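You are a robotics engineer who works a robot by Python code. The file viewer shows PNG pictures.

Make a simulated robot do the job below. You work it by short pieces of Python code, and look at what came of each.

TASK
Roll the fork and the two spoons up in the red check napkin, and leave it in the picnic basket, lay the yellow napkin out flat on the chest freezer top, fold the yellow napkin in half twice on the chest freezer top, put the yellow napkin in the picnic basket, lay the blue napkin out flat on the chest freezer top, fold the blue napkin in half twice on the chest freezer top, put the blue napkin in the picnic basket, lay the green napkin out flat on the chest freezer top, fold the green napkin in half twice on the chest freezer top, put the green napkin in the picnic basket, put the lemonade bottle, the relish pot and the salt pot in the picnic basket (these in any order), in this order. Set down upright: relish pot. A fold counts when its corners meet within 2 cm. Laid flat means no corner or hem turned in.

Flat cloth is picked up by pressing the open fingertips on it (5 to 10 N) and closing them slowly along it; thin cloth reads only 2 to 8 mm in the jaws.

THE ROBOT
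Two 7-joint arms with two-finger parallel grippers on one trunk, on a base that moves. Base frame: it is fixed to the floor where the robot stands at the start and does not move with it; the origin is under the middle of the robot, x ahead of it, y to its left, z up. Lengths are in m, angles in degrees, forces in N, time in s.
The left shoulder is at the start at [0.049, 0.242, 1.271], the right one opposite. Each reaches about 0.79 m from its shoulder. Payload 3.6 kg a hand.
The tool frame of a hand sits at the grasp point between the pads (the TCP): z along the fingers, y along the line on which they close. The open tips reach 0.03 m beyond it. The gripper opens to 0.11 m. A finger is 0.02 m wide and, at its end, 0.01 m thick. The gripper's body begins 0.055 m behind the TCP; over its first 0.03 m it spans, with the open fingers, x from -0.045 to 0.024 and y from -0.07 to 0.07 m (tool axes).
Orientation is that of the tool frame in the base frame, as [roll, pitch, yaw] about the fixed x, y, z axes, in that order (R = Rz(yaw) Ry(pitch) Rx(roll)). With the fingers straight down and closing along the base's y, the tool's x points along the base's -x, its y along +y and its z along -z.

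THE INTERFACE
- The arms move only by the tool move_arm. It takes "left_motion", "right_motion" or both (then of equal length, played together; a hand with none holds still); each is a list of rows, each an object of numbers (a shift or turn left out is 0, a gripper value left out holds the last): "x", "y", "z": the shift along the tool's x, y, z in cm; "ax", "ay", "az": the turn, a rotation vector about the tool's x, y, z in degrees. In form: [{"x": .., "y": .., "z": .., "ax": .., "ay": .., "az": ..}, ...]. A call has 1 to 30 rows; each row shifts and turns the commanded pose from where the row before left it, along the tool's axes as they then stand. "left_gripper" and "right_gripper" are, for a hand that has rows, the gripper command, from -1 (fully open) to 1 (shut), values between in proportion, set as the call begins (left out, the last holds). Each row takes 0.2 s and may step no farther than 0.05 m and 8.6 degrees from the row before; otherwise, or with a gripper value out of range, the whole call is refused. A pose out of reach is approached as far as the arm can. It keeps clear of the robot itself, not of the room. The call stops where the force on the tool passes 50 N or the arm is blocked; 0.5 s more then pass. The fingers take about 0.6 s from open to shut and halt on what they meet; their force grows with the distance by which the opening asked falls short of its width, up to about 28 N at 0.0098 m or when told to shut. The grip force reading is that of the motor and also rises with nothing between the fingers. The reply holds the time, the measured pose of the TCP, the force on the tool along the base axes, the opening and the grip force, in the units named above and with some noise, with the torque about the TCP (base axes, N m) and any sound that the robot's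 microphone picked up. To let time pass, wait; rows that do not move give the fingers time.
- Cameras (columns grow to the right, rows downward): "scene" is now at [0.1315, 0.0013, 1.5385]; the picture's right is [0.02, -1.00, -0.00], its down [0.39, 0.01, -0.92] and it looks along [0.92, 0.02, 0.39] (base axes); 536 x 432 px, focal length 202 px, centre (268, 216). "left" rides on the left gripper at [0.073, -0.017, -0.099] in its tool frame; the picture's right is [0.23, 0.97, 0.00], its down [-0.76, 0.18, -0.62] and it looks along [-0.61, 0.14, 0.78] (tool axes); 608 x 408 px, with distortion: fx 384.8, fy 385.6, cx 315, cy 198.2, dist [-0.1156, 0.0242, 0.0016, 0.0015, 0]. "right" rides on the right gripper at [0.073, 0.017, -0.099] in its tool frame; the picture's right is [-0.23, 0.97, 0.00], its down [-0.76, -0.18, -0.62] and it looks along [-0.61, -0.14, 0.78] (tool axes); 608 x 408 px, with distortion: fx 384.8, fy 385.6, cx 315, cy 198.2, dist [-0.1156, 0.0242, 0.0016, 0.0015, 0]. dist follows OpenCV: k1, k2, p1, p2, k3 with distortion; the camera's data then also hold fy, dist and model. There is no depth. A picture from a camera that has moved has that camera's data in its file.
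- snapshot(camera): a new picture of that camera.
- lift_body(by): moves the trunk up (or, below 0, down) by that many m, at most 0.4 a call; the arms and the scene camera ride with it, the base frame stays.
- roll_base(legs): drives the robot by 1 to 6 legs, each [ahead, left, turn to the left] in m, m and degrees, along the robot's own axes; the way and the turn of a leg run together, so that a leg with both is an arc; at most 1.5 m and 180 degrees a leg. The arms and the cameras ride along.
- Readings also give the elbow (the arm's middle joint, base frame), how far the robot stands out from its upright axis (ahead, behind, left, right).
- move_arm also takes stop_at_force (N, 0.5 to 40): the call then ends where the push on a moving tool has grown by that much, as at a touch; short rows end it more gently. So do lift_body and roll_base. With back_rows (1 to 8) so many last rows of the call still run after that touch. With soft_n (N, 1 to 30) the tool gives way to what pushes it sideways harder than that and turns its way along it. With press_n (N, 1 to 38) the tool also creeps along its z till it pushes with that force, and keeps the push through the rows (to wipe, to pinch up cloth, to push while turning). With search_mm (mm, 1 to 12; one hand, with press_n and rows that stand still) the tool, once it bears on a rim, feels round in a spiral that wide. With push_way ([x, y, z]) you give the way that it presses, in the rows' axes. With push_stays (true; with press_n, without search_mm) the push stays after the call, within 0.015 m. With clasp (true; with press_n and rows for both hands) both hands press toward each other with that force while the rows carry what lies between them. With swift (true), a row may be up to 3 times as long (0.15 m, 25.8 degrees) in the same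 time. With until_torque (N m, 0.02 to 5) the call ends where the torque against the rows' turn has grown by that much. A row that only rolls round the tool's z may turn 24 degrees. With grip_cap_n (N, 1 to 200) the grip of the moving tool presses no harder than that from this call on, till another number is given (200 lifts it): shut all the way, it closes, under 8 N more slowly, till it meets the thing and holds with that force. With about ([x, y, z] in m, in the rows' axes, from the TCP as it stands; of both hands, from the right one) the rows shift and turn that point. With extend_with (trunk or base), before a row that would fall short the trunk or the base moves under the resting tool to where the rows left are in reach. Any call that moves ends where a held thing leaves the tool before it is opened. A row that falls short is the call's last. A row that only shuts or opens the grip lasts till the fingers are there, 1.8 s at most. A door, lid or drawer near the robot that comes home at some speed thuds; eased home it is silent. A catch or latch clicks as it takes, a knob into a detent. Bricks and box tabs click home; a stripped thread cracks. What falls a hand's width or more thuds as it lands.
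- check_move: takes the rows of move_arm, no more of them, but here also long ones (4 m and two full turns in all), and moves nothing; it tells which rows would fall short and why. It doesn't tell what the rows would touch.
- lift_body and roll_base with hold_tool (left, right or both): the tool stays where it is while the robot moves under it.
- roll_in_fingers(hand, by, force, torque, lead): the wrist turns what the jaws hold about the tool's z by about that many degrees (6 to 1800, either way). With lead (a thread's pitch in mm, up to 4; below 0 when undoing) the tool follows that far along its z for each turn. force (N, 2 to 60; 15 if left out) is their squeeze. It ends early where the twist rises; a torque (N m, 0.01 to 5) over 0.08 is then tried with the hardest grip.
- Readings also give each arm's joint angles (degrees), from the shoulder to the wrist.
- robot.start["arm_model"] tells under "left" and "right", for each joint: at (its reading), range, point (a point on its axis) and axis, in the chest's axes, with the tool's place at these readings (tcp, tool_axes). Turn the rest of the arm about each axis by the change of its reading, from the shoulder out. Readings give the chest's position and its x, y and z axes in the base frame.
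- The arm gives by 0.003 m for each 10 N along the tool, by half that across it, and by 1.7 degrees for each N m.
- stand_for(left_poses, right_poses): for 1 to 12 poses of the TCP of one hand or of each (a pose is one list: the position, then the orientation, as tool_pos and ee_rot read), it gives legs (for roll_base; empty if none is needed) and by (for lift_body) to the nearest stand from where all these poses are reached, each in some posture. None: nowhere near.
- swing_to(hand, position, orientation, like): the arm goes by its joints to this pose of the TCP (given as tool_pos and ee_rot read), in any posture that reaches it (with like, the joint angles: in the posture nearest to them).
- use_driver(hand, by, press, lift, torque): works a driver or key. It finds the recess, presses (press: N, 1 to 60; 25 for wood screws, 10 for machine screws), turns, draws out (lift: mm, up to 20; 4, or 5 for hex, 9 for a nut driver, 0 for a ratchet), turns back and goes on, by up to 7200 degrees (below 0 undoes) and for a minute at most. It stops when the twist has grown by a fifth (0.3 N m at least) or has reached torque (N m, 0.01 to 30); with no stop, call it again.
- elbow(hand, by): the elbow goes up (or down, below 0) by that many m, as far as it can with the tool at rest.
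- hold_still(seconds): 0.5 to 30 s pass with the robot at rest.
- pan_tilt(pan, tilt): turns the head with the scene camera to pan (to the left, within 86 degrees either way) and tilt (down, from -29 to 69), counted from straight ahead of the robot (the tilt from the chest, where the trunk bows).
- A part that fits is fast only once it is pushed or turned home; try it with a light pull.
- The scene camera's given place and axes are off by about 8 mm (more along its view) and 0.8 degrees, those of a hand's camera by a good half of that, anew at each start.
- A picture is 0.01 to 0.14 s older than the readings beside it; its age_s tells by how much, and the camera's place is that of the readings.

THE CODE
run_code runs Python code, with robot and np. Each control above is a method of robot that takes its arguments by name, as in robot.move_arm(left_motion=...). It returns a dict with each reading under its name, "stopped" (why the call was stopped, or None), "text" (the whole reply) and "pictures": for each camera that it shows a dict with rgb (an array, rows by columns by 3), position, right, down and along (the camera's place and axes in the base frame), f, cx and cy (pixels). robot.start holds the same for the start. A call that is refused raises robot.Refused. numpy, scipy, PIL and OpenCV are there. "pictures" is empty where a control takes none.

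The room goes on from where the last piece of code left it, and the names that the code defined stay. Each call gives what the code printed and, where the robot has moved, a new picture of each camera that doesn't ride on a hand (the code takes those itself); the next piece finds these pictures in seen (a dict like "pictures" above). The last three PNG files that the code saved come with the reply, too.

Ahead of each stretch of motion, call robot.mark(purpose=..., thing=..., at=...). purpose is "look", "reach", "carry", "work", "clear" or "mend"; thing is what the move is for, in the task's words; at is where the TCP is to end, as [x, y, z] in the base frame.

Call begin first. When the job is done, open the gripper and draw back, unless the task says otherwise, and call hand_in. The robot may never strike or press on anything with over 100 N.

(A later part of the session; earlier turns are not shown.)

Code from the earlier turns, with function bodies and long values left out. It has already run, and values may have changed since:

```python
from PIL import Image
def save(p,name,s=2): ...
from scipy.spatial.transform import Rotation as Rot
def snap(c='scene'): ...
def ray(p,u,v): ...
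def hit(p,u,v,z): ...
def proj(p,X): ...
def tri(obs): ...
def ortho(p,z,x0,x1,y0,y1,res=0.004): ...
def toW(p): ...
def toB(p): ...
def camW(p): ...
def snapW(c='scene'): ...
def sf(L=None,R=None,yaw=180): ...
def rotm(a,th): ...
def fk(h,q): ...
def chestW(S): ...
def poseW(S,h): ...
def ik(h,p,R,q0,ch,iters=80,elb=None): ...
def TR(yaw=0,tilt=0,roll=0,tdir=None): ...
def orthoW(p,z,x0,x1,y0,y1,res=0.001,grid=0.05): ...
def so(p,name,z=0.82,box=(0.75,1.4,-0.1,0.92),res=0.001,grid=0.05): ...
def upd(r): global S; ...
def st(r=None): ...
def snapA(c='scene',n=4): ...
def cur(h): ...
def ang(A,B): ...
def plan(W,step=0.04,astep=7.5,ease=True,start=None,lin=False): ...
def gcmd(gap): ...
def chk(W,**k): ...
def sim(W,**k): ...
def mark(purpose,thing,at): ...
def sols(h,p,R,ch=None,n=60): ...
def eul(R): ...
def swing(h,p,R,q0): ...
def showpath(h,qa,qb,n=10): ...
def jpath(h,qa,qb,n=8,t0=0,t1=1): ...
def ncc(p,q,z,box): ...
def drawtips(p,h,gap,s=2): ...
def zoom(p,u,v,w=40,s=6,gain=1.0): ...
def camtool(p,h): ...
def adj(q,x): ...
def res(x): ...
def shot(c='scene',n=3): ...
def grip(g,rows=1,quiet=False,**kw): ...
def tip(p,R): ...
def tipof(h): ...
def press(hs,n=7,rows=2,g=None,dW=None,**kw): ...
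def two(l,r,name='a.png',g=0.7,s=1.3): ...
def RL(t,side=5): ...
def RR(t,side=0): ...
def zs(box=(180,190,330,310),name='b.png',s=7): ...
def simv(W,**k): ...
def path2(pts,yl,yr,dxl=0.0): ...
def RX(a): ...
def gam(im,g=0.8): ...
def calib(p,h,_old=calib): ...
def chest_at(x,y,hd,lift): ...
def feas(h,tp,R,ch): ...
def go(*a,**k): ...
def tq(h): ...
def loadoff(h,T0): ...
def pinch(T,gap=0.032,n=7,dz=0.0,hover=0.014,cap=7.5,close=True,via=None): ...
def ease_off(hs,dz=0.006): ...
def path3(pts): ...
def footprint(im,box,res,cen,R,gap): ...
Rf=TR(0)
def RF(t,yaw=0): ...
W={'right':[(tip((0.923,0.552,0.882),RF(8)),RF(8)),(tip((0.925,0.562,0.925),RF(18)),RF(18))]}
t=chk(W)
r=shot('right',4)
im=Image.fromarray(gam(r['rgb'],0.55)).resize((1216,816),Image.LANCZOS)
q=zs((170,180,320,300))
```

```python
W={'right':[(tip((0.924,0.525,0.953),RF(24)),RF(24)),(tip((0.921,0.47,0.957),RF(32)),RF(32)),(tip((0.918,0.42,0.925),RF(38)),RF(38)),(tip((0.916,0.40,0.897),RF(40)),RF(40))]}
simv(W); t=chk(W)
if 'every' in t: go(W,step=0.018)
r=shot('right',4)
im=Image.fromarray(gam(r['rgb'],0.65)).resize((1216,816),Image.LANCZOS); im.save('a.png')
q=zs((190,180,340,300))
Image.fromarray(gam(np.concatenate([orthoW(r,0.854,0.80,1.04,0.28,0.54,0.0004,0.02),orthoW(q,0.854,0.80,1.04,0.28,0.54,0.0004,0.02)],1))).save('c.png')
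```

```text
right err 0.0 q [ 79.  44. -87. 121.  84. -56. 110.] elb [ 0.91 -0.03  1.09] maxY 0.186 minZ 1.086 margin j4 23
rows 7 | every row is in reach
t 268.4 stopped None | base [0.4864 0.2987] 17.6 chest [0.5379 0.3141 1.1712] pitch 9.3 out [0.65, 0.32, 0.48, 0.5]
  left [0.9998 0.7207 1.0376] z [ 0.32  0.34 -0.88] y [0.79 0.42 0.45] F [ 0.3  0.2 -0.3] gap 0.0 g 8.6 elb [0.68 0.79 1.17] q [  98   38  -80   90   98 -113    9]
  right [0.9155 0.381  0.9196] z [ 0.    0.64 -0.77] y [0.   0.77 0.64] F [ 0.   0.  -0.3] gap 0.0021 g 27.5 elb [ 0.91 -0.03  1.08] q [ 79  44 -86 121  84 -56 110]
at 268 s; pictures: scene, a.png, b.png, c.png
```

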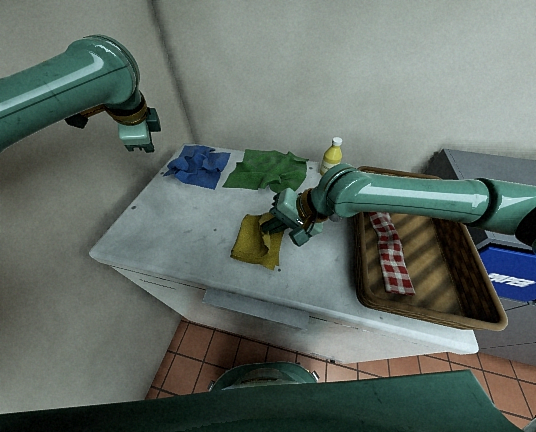

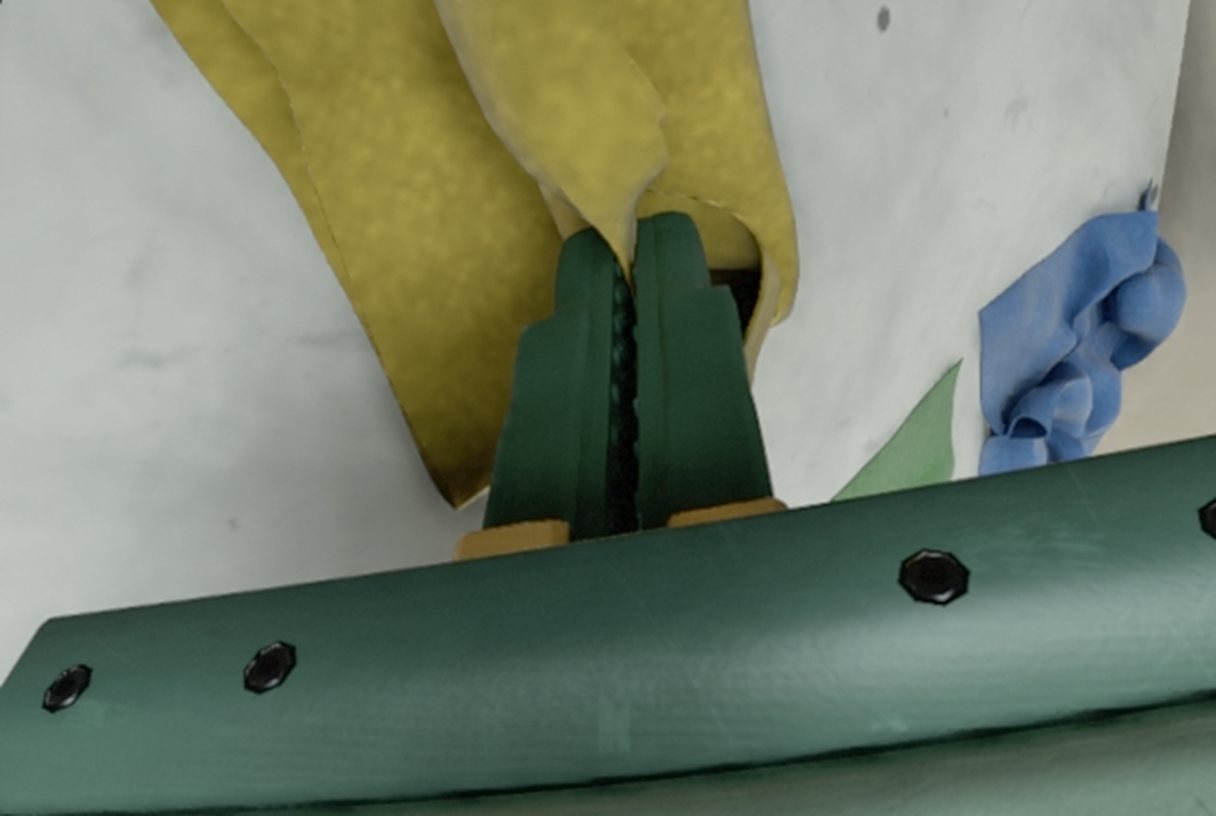

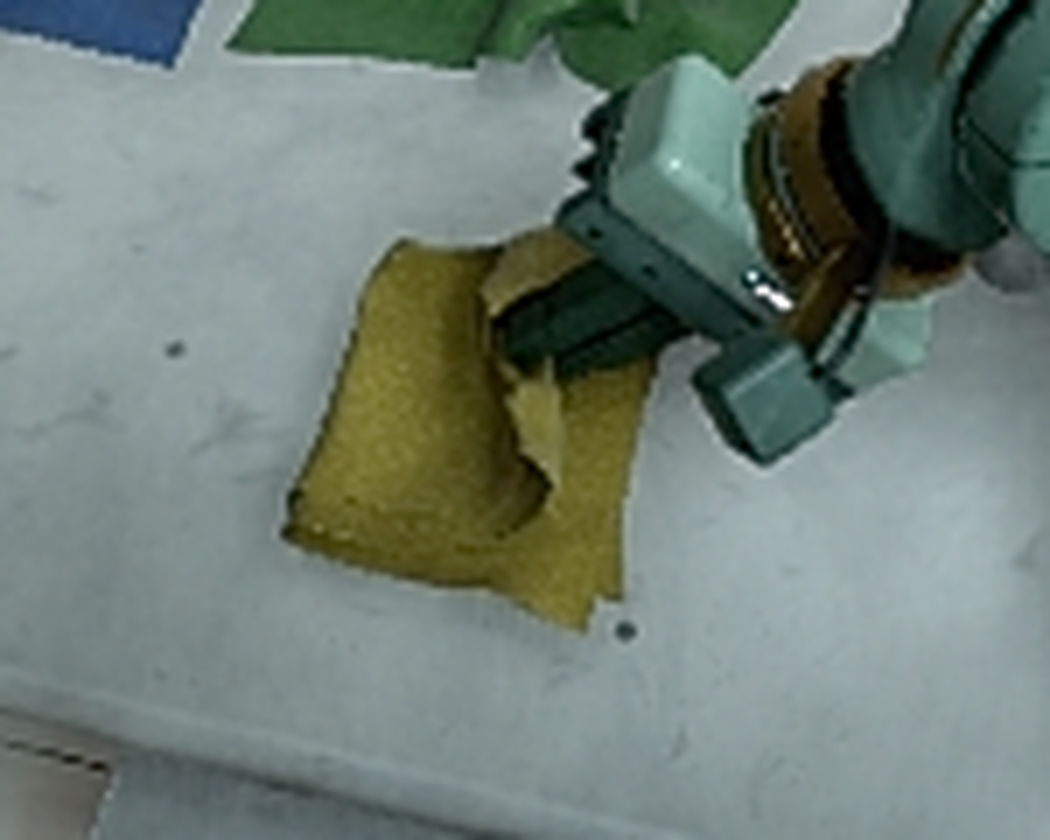

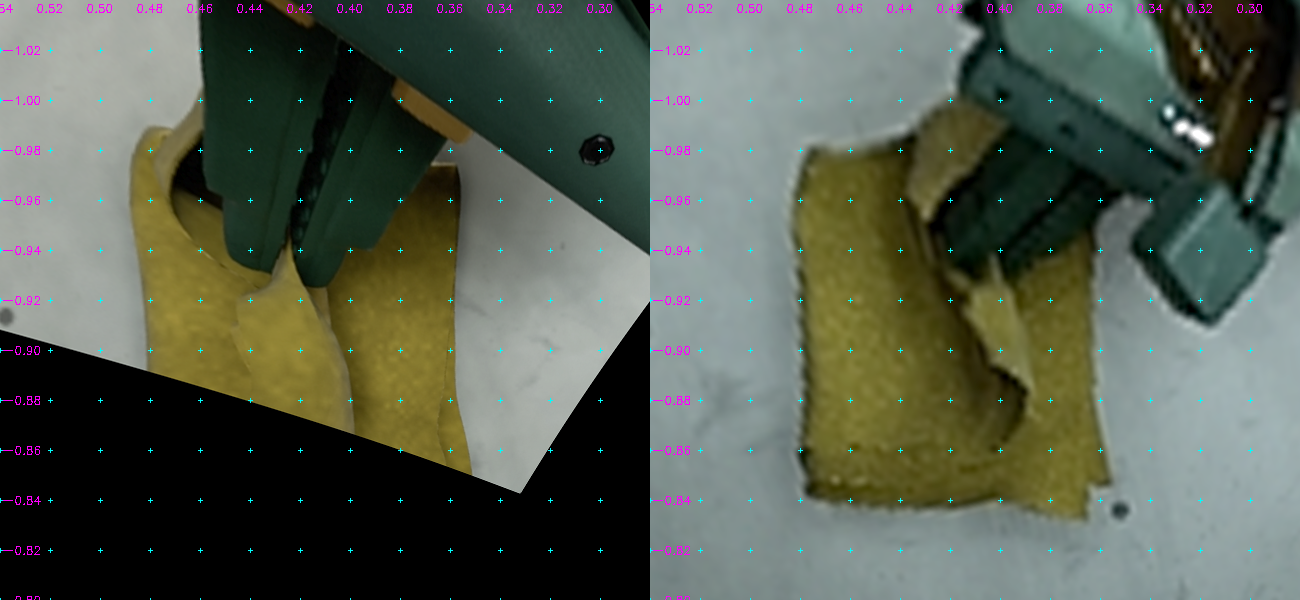

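```python
st()
print(tipof('right'), tipof('left'))
```

```text
t 268.4 stopped None | base [0.4864 0.2987] 17.6 chest [0.5379 0.3141 1.1712] pitch 9.3 out [0.65, 0.32, 0.48, 0.5]
  left [0.9998 0.7207 1.0376] z [ 0.32  0.34 -0.88] y [0.79 0.42 0.45] F [ 0.3  0.2 -0.3] gap 0.0 g 8.6 elb [0.68 0.79 1.17] q [  98   38  -80   90   98 -113    9]
  right [0.9155 0.381  0.9196] z [ 0.    0.64 -0.77] y [0.   0.77 0.64] F [ 0.   0.  -0.3] gap 0.0021 g 27.5 elb [ 0.91 -0.03  1.08] q [ 79  44 -86 121  84 -56 110]
[0.9155 0.4002 0.8966] [1.0095 0.7308 1.0111]
at 268 s; pictures: none, as the robot has not moved
```

```python
q=zs((170,170,340,310),'b.png',6)
l=shot('left'); r=shot('right'); two(l,r)
save(q,'c.png',2)
```

```text
at 268 s; pictures: b.png, a.png, c.png
```

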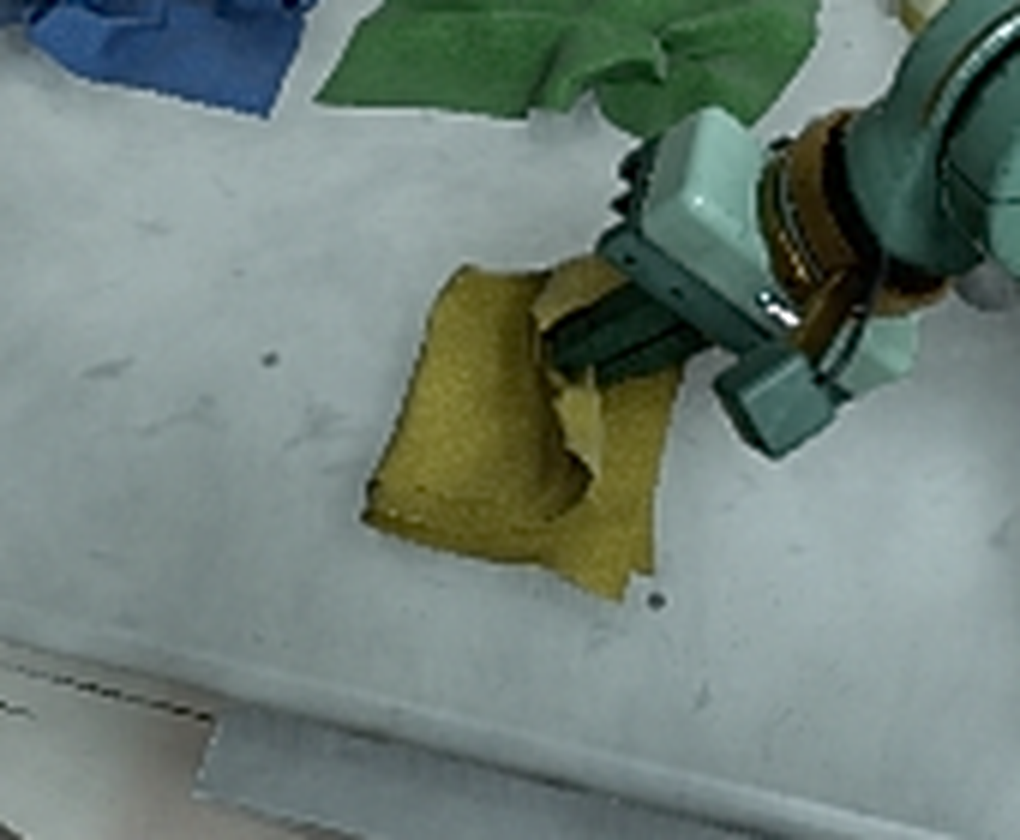

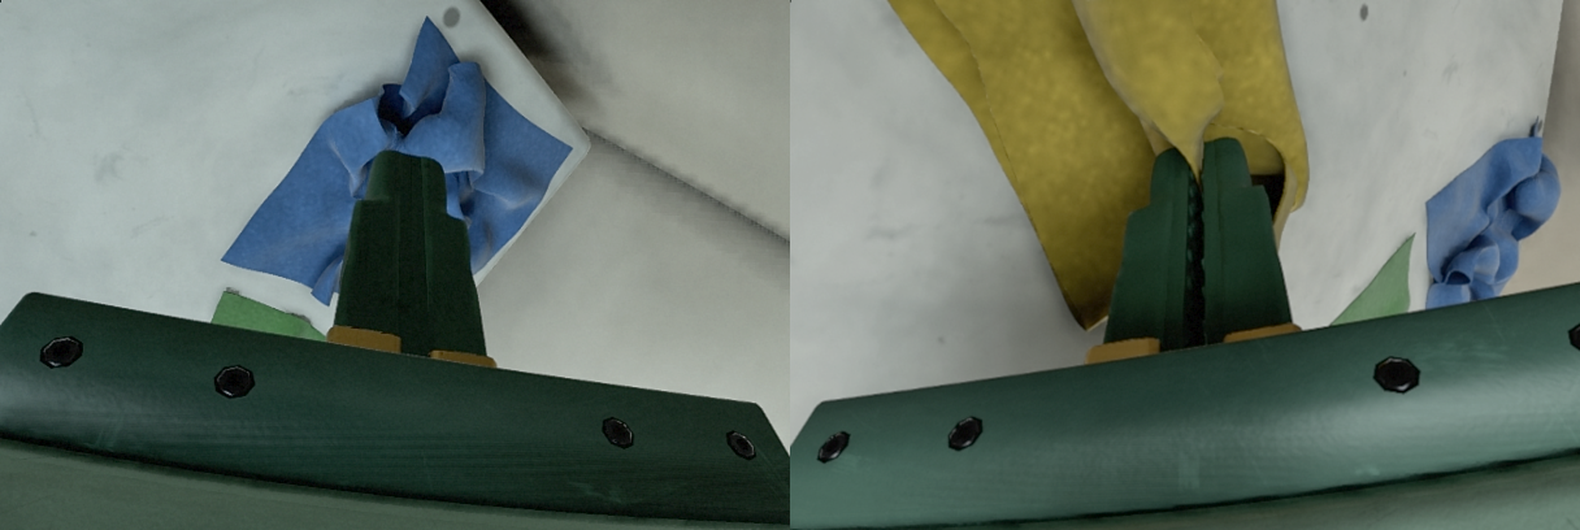

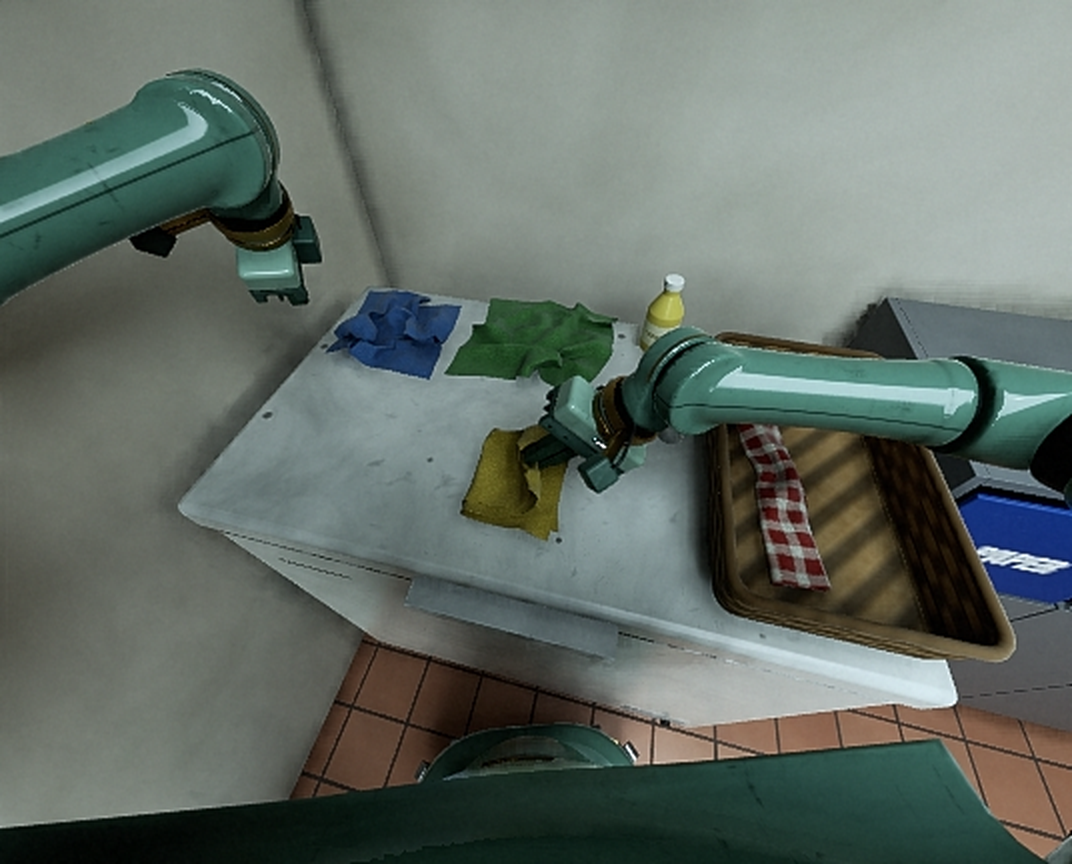

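```python
R=RF(40)
mark('work','yellow napkin',tip((0.908,0.386,0.870),R))
go({'right':[(tip((0.908,0.386,0.872),R),R)]},step=0.015,hold=2)
q=zs((200,200,320,300),'b.png',8)
r=shot('right'); save(r,'a.png',2)
so(q,'c.png',0.855,(0.78,1.05,0.28,0.56),0.0004,0.02)
```

```text
t 269.7 stopped None | base [0.4864 0.2987] 17.6 chest [0.5379 0.3143 1.1712] pitch 9.3 out [0.65, 0.32, 0.48, 0.51]
  left [0.9997 0.7208 1.0376] z [ 0.32  0.34 -0.88] y [0.79 0.42 0.45] F [ 0.2  0.5 -0.1] gap 0.0 g 9.0 elb [0.68 0.79 1.17] q [  98   38  -81   89   98 -113    9]
  right [0.9083 0.3664 0.8949] z [ 0.    0.64 -0.77] y [0.   0.77 0.64] F [-0.4  0.4 -0.1] gap 0.0021 g 28.1 elb [ 0.9  -0.04  1.07] q [ 75  47 -87 122  79 -54 108]
at 270 s; pictures: scene, b.png, a.png, c.png
```

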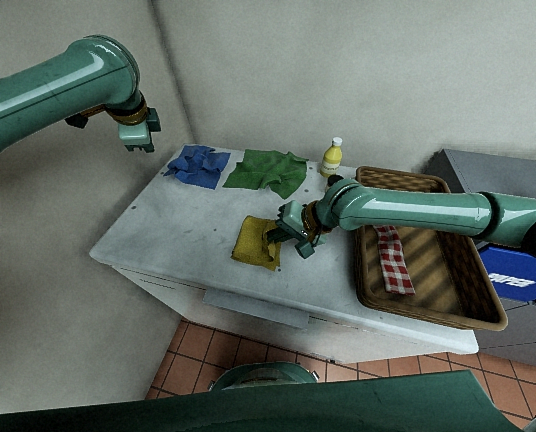

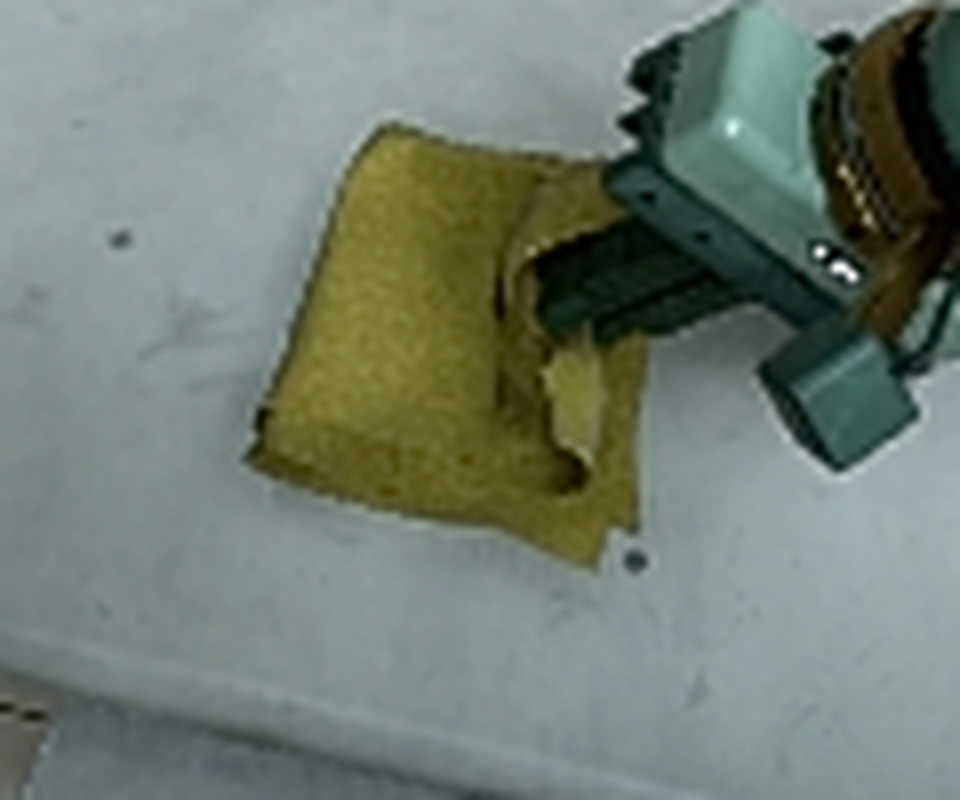

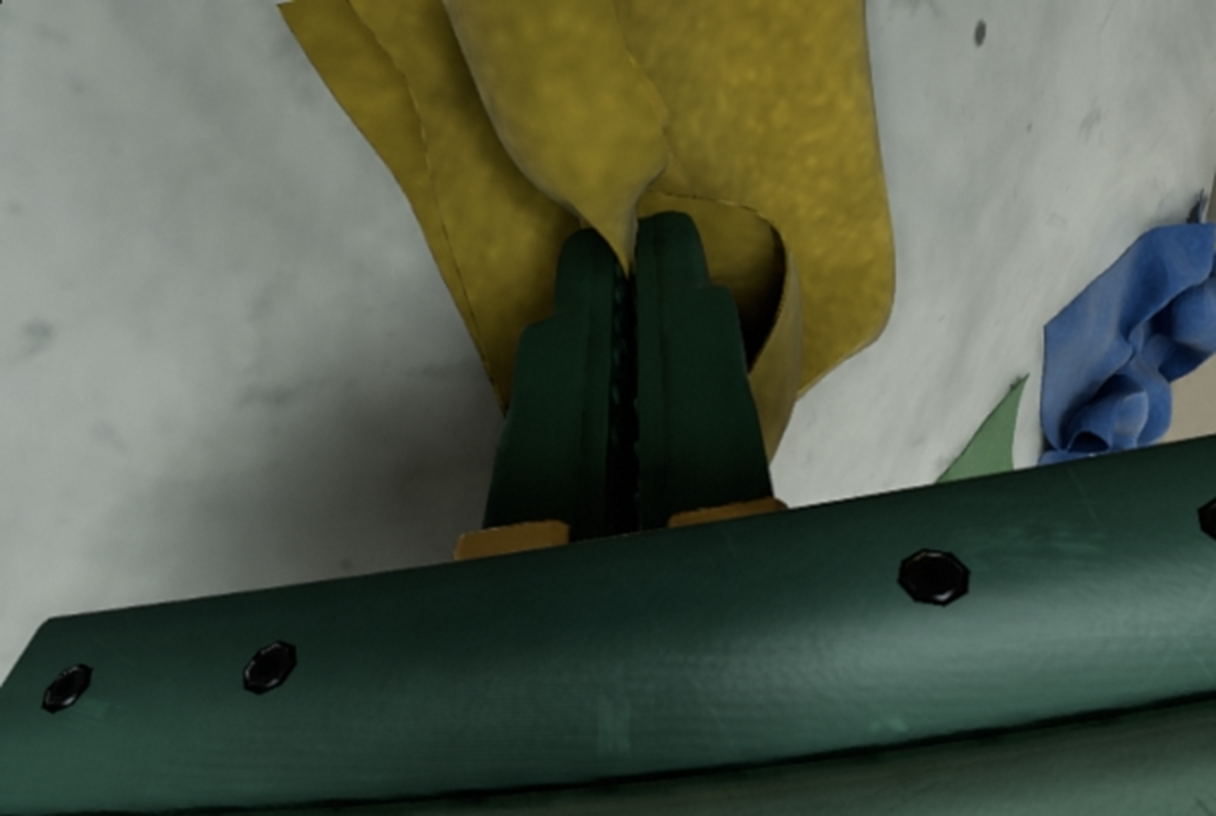

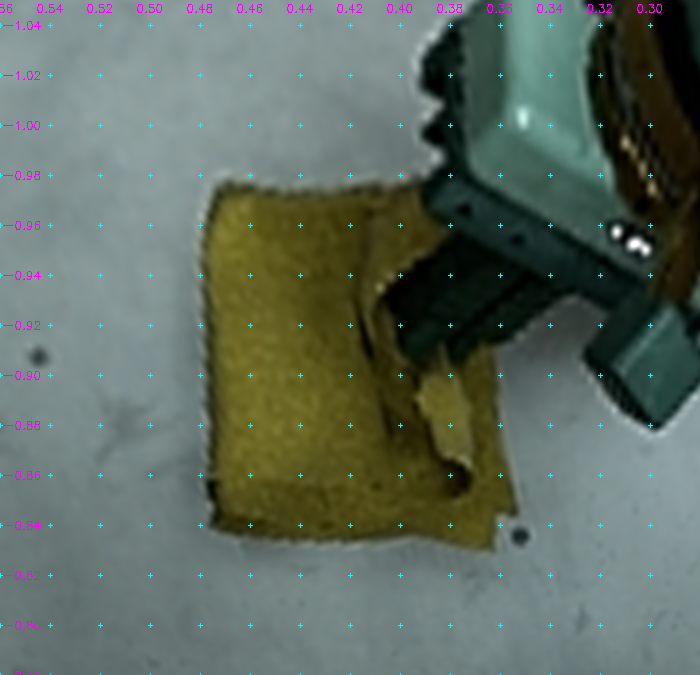

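```python
mark('work','yellow napkin',tip((0.899,0.393,0.868),R))
go({'right':[(tip((0.899,0.393,0.869),R),R)]},step=0.015,hold=2)
q=zs((200,200,320,300),'b.png',8)
r=shot('right'); save(r,'a.png',2)
so(q,'c.png',0.855,(0.78,1.05,0.28,0.56),0.0004,0.02)
```

```text
t 270.3 stopped None | base [0.4864 0.2987] 17.6 chest [0.5379 0.3142 1.1712] pitch 9.3 out [0.65, 0.32, 0.48, 0.5]
  left [0.9998 0.7207 1.0376] z [ 0.33  0.34 -0.88] y [0.78 0.42 0.45] F [ 0.4  0.4 -0.4] gap 0.0 g 8.6 elb [0.68 0.79 1.17] q [  98   38  -81   89   98 -113    9]
  right [0.8999 0.373  0.8921] z [-0.    0.65 -0.76] y [0.   0.76 0.65] F [-0.2 -0.2  0.1] gap 0.0021 g 28.0 elb [ 0.9  -0.04  1.07] q [ 74  45 -87 122  77 -54 111]
at 270 s; pictures: scene, b.png, a.png, c.png
```

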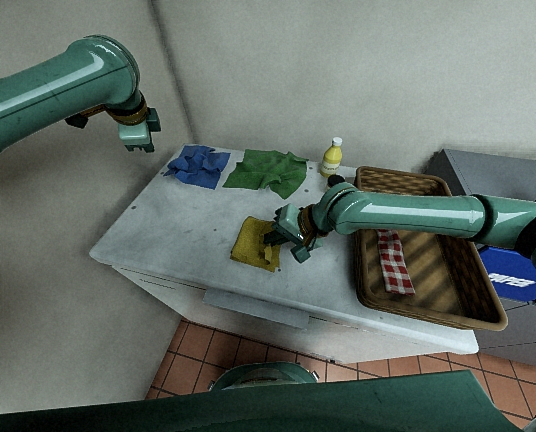

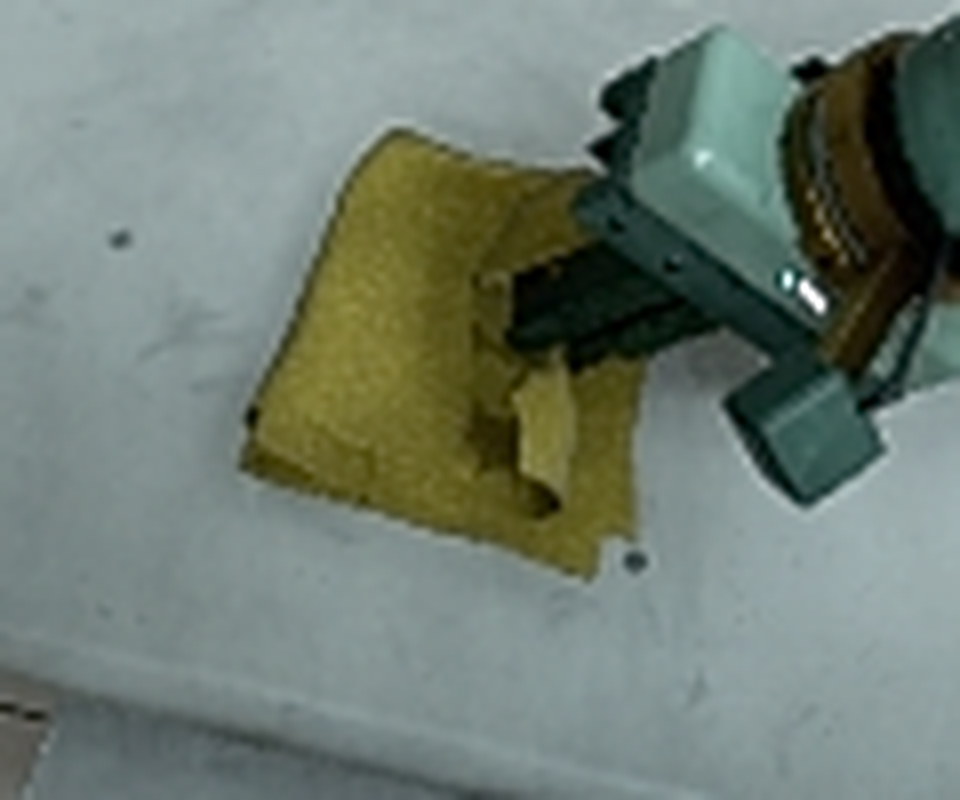

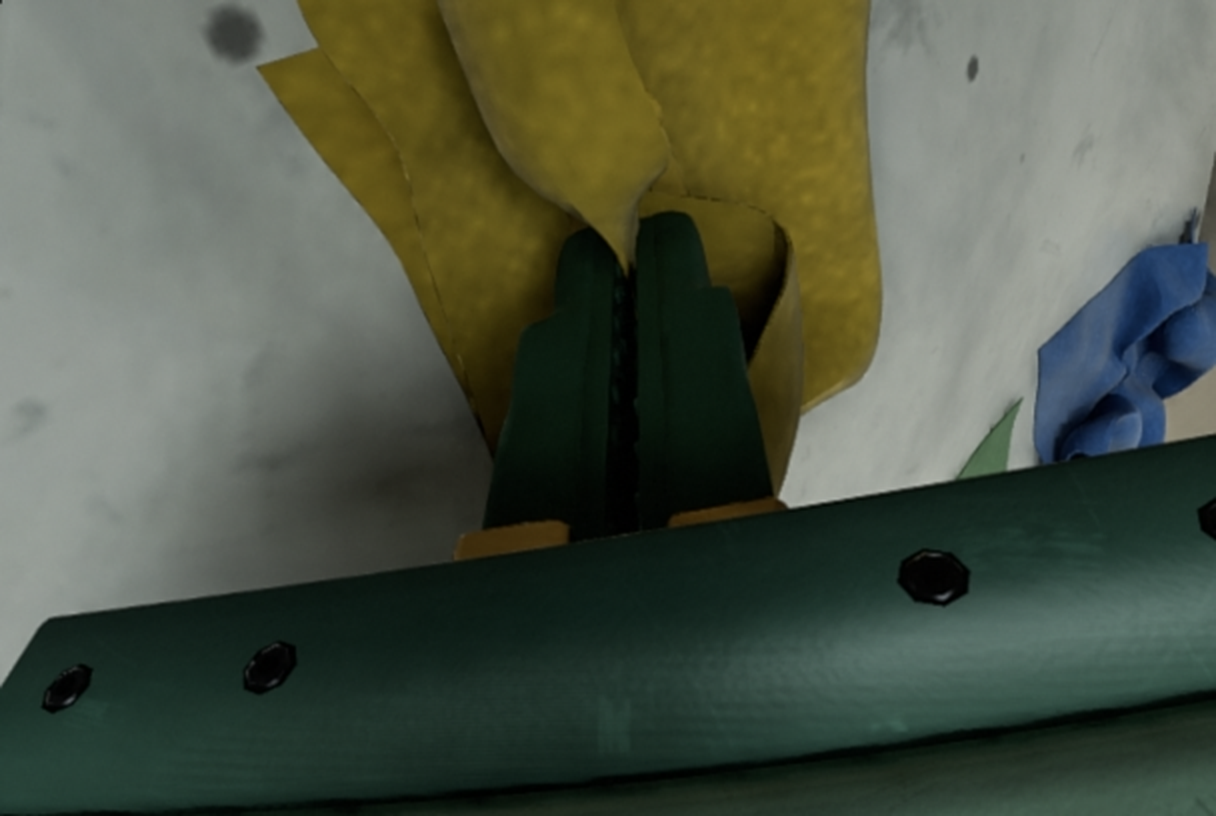

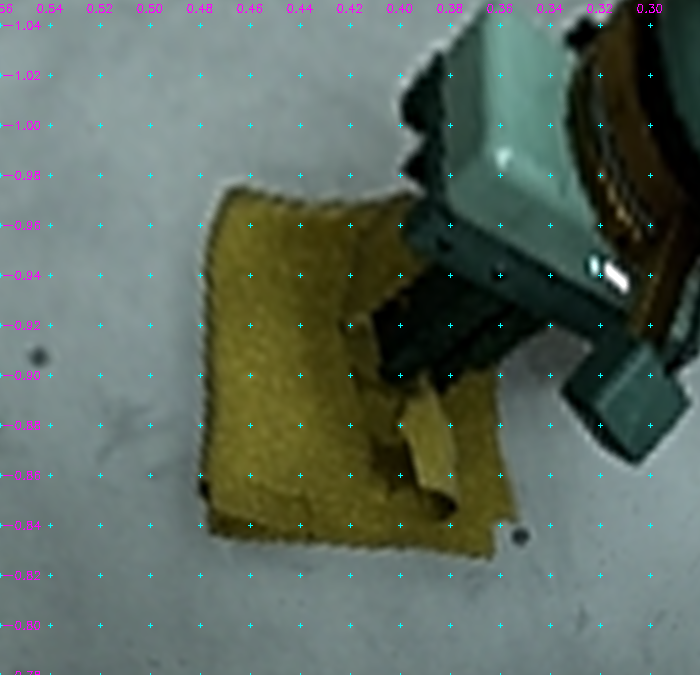

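```python
p0=tip((0.899,0.393,0.869),R)
mark('clear','yellow napkin',p0-0.09*R[:,2])
grip({'right':0.018},rows=2,quiet=True)
go({'right':[(p0-0.03*R[:,2]+[0,-0.008,-0.006],R),(p0-0.09*R[:,2]+[0,0,0.0],R)]},step=0.012,hold=4)
q=zs((200,200,320,300),'b.png',8)
r=shot('right'); save(r,'a.png',2)
so(q,'c.png',0.855,(0.78,1.05,0.28,0.56),0.0004,0.02)
```

```text
t 278.4 stopped None | base [0.4864 0.2987] 17.6 chest [0.5379 0.3142 1.1712] pitch 9.3 out [0.65, 0.32, 0.48, 0.56]
  left [0.9997 0.7206 1.0376] z [ 0.33  0.34 -0.88] y [0.78 0.42 0.45] F [ 0.4  0.4 -0.4] gap 0.0 g 8.6 elb [0.68 0.79 1.17] q [  98   38  -81   89   98 -113    9]
  right [0.8993 0.3153 0.96  ] z [-0.    0.65 -0.76] y [-0.    0.76  0.65] F [-0.3 -0.1 -0.4] gap 0.0183 g 0.1 elb [ 0.88 -0.1   1.11] q [ 82  58 -84 132  92 -58 106]
at 278 s; pictures: scene, b.png, a.png, c.png
```

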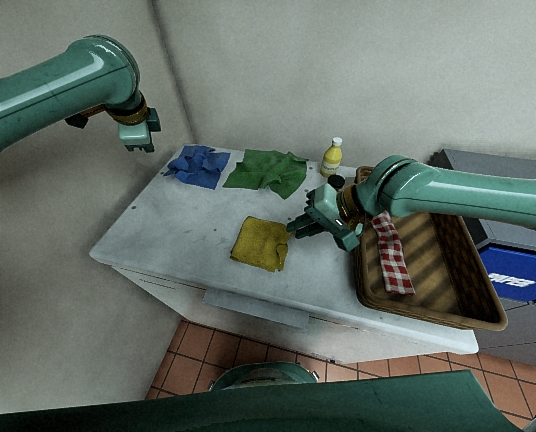

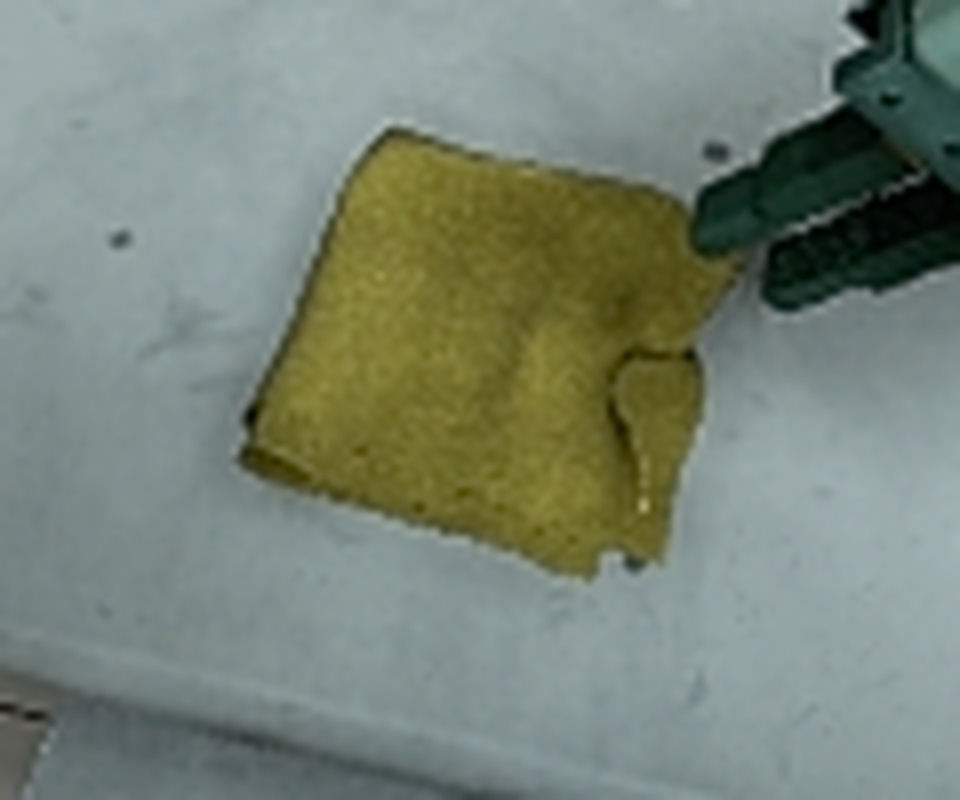

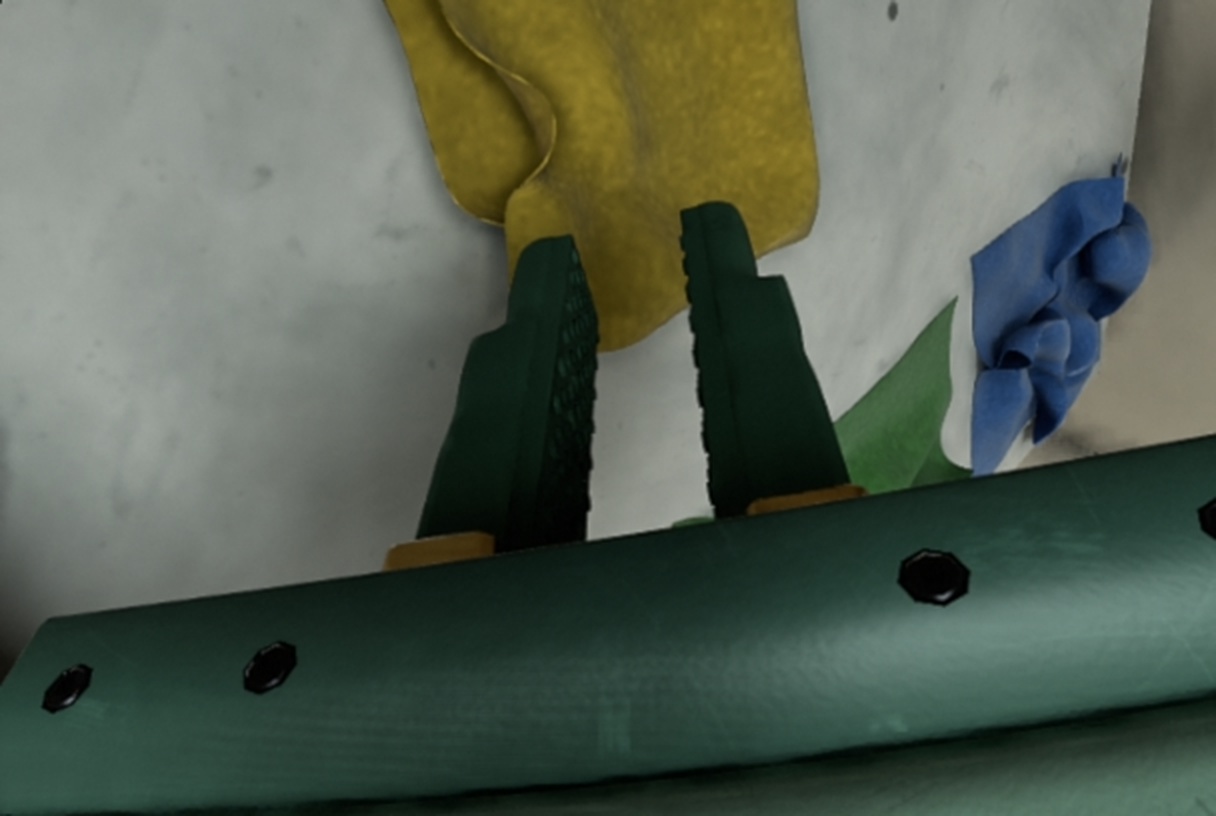

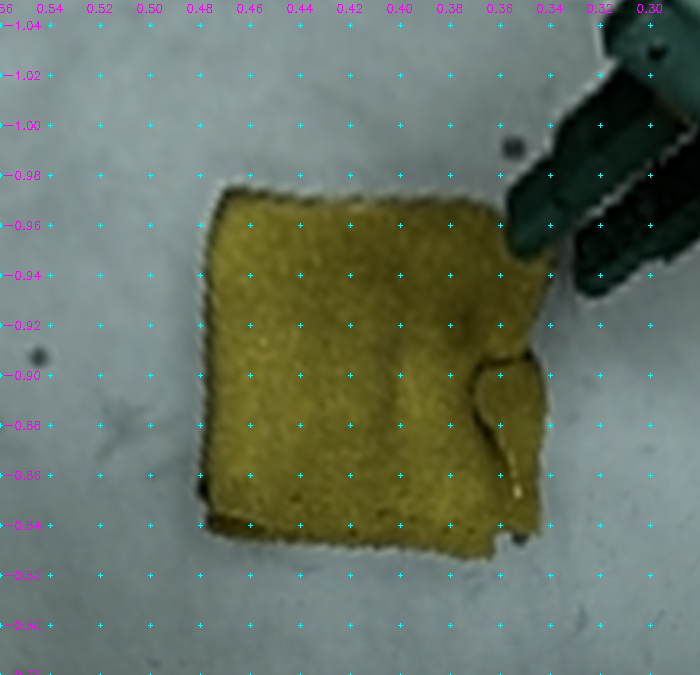

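```python
R=TR(0)
mark('look','yellow napkin',tip((0.862,0.348,0.895),R))
print(simv({'right':[(tip((0.862,0.348,0.895),R),R)]}))
go({'right':[(tip((0.862,0.348,0.895),R),R)]},grip={'right':0.04},step=0.02,hold=2)
r=shot('right',5); save(r,'a.png',2)
so(r,'c.png',0.856,(0.80,0.92,0.30,0.42),0.00015,0.01)
```

```text
right err 0.0 q [ 100.   25. -102.  120.  114.  -96.  141.] elb [0.94 0.07 1.17] maxY 0.075 minZ 1.117 margin j4 12
{'right': (3.0455276636684923e-05, np.float64(0.07487898110982333))}
t 280.5 stopped None | base [0.4864 0.2986] 17.6 chest [0.5377 0.3144 1.1714] pitch 9.3 out [0.65, 0.32, 0.48, 0.41]
  left [0.9996 0.7207 1.0376] z [ 0.32  0.34 -0.88] y [0.79 0.42 0.45] F [ 0.4  0.4 -0.4] gap 0.0 g 9.1 elb [0.68 0.79 1.17] q [  98   38  -81   89   98 -113    9]
  right [0.8627 0.3479 0.9255] z [ 0. -0. -1.] y [0. 1. 0.] F [-0.3 -0.2 -0.1] gap 0.0401 g 0.1 elb [0.94 0.08 1.17] q [ 102   25 -103  120  114  -94  141]
at 280 s; pictures: scene, a.png, c.png
```

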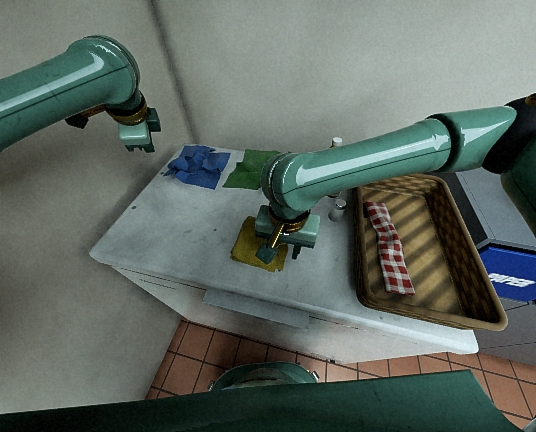

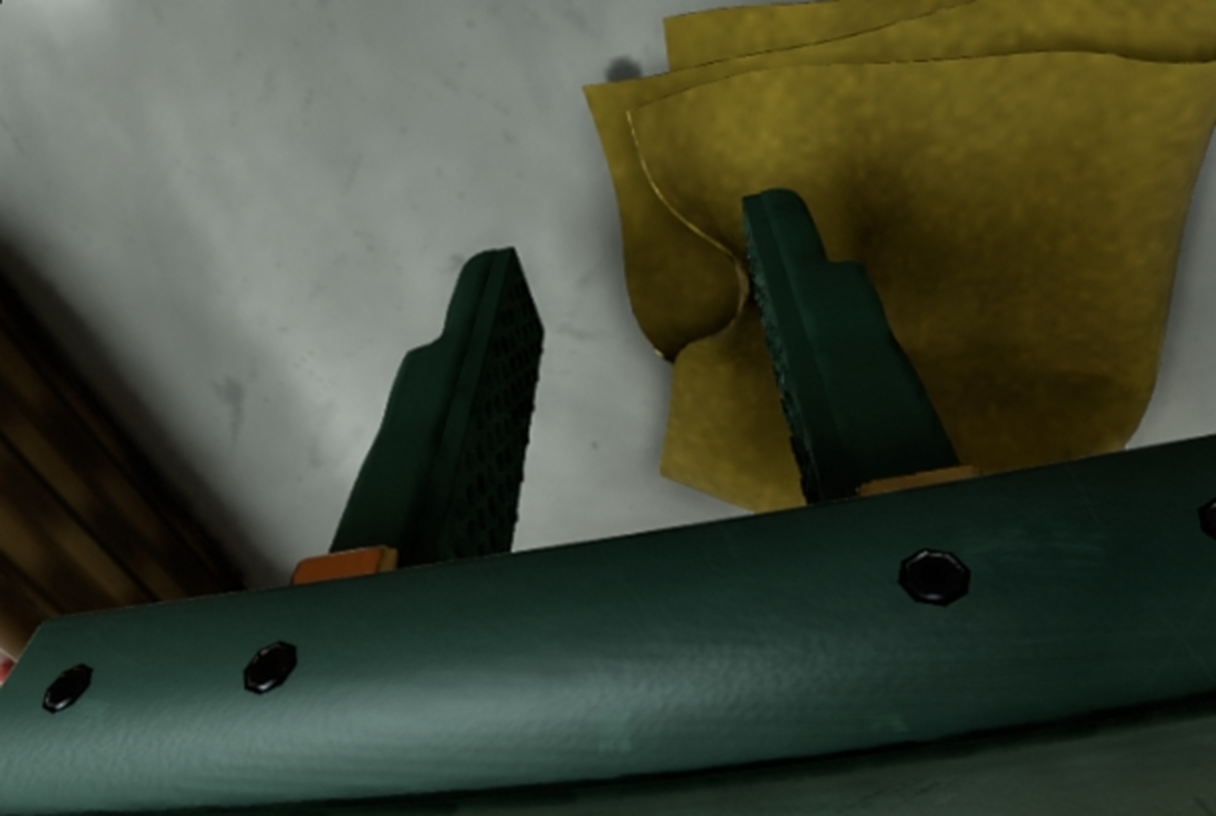

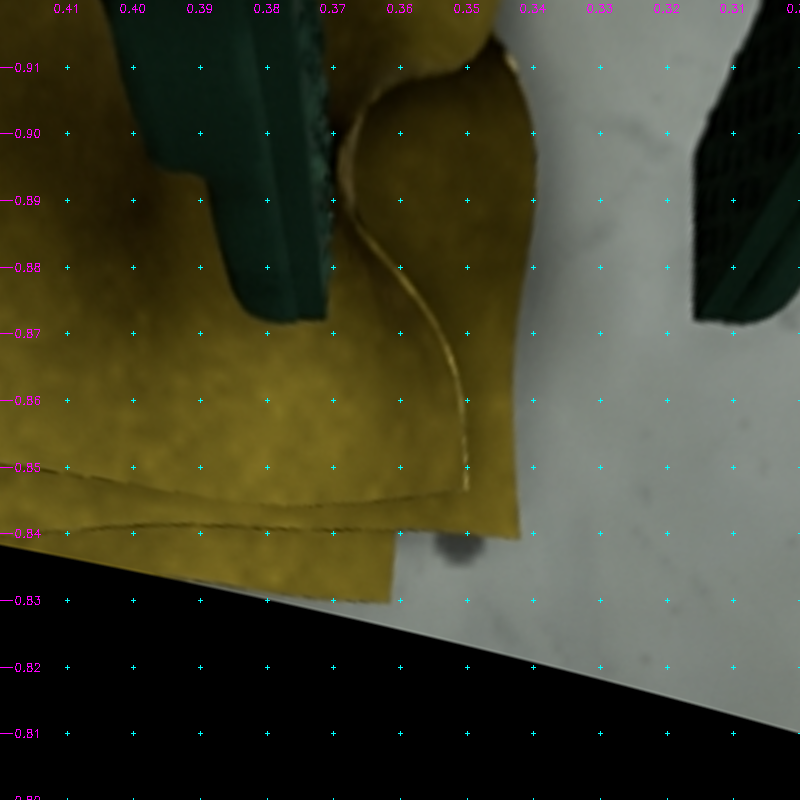

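```python
r_a=r
R=TR(0)
mark('mend','yellow napkin',tip((0.889,0.362,0.857),R))
go({'right':[(tip((0.889,0.362,0.878),R),R)]},grip={'right':0.05},step=0.02,hold=2,quiet=True)
r=shot('right',5); save(r,'a.png',2)
so(r,'c.png',0.856,(0.82,0.94,0.30,0.42),0.00015,0.01)
print(r['position'],r_a['position'])
```

```text
[0.8205 0.3771 1.0035] [0.7942 0.3626 1.0216]
at 282 s; pictures: scene, a.png, c.png
```

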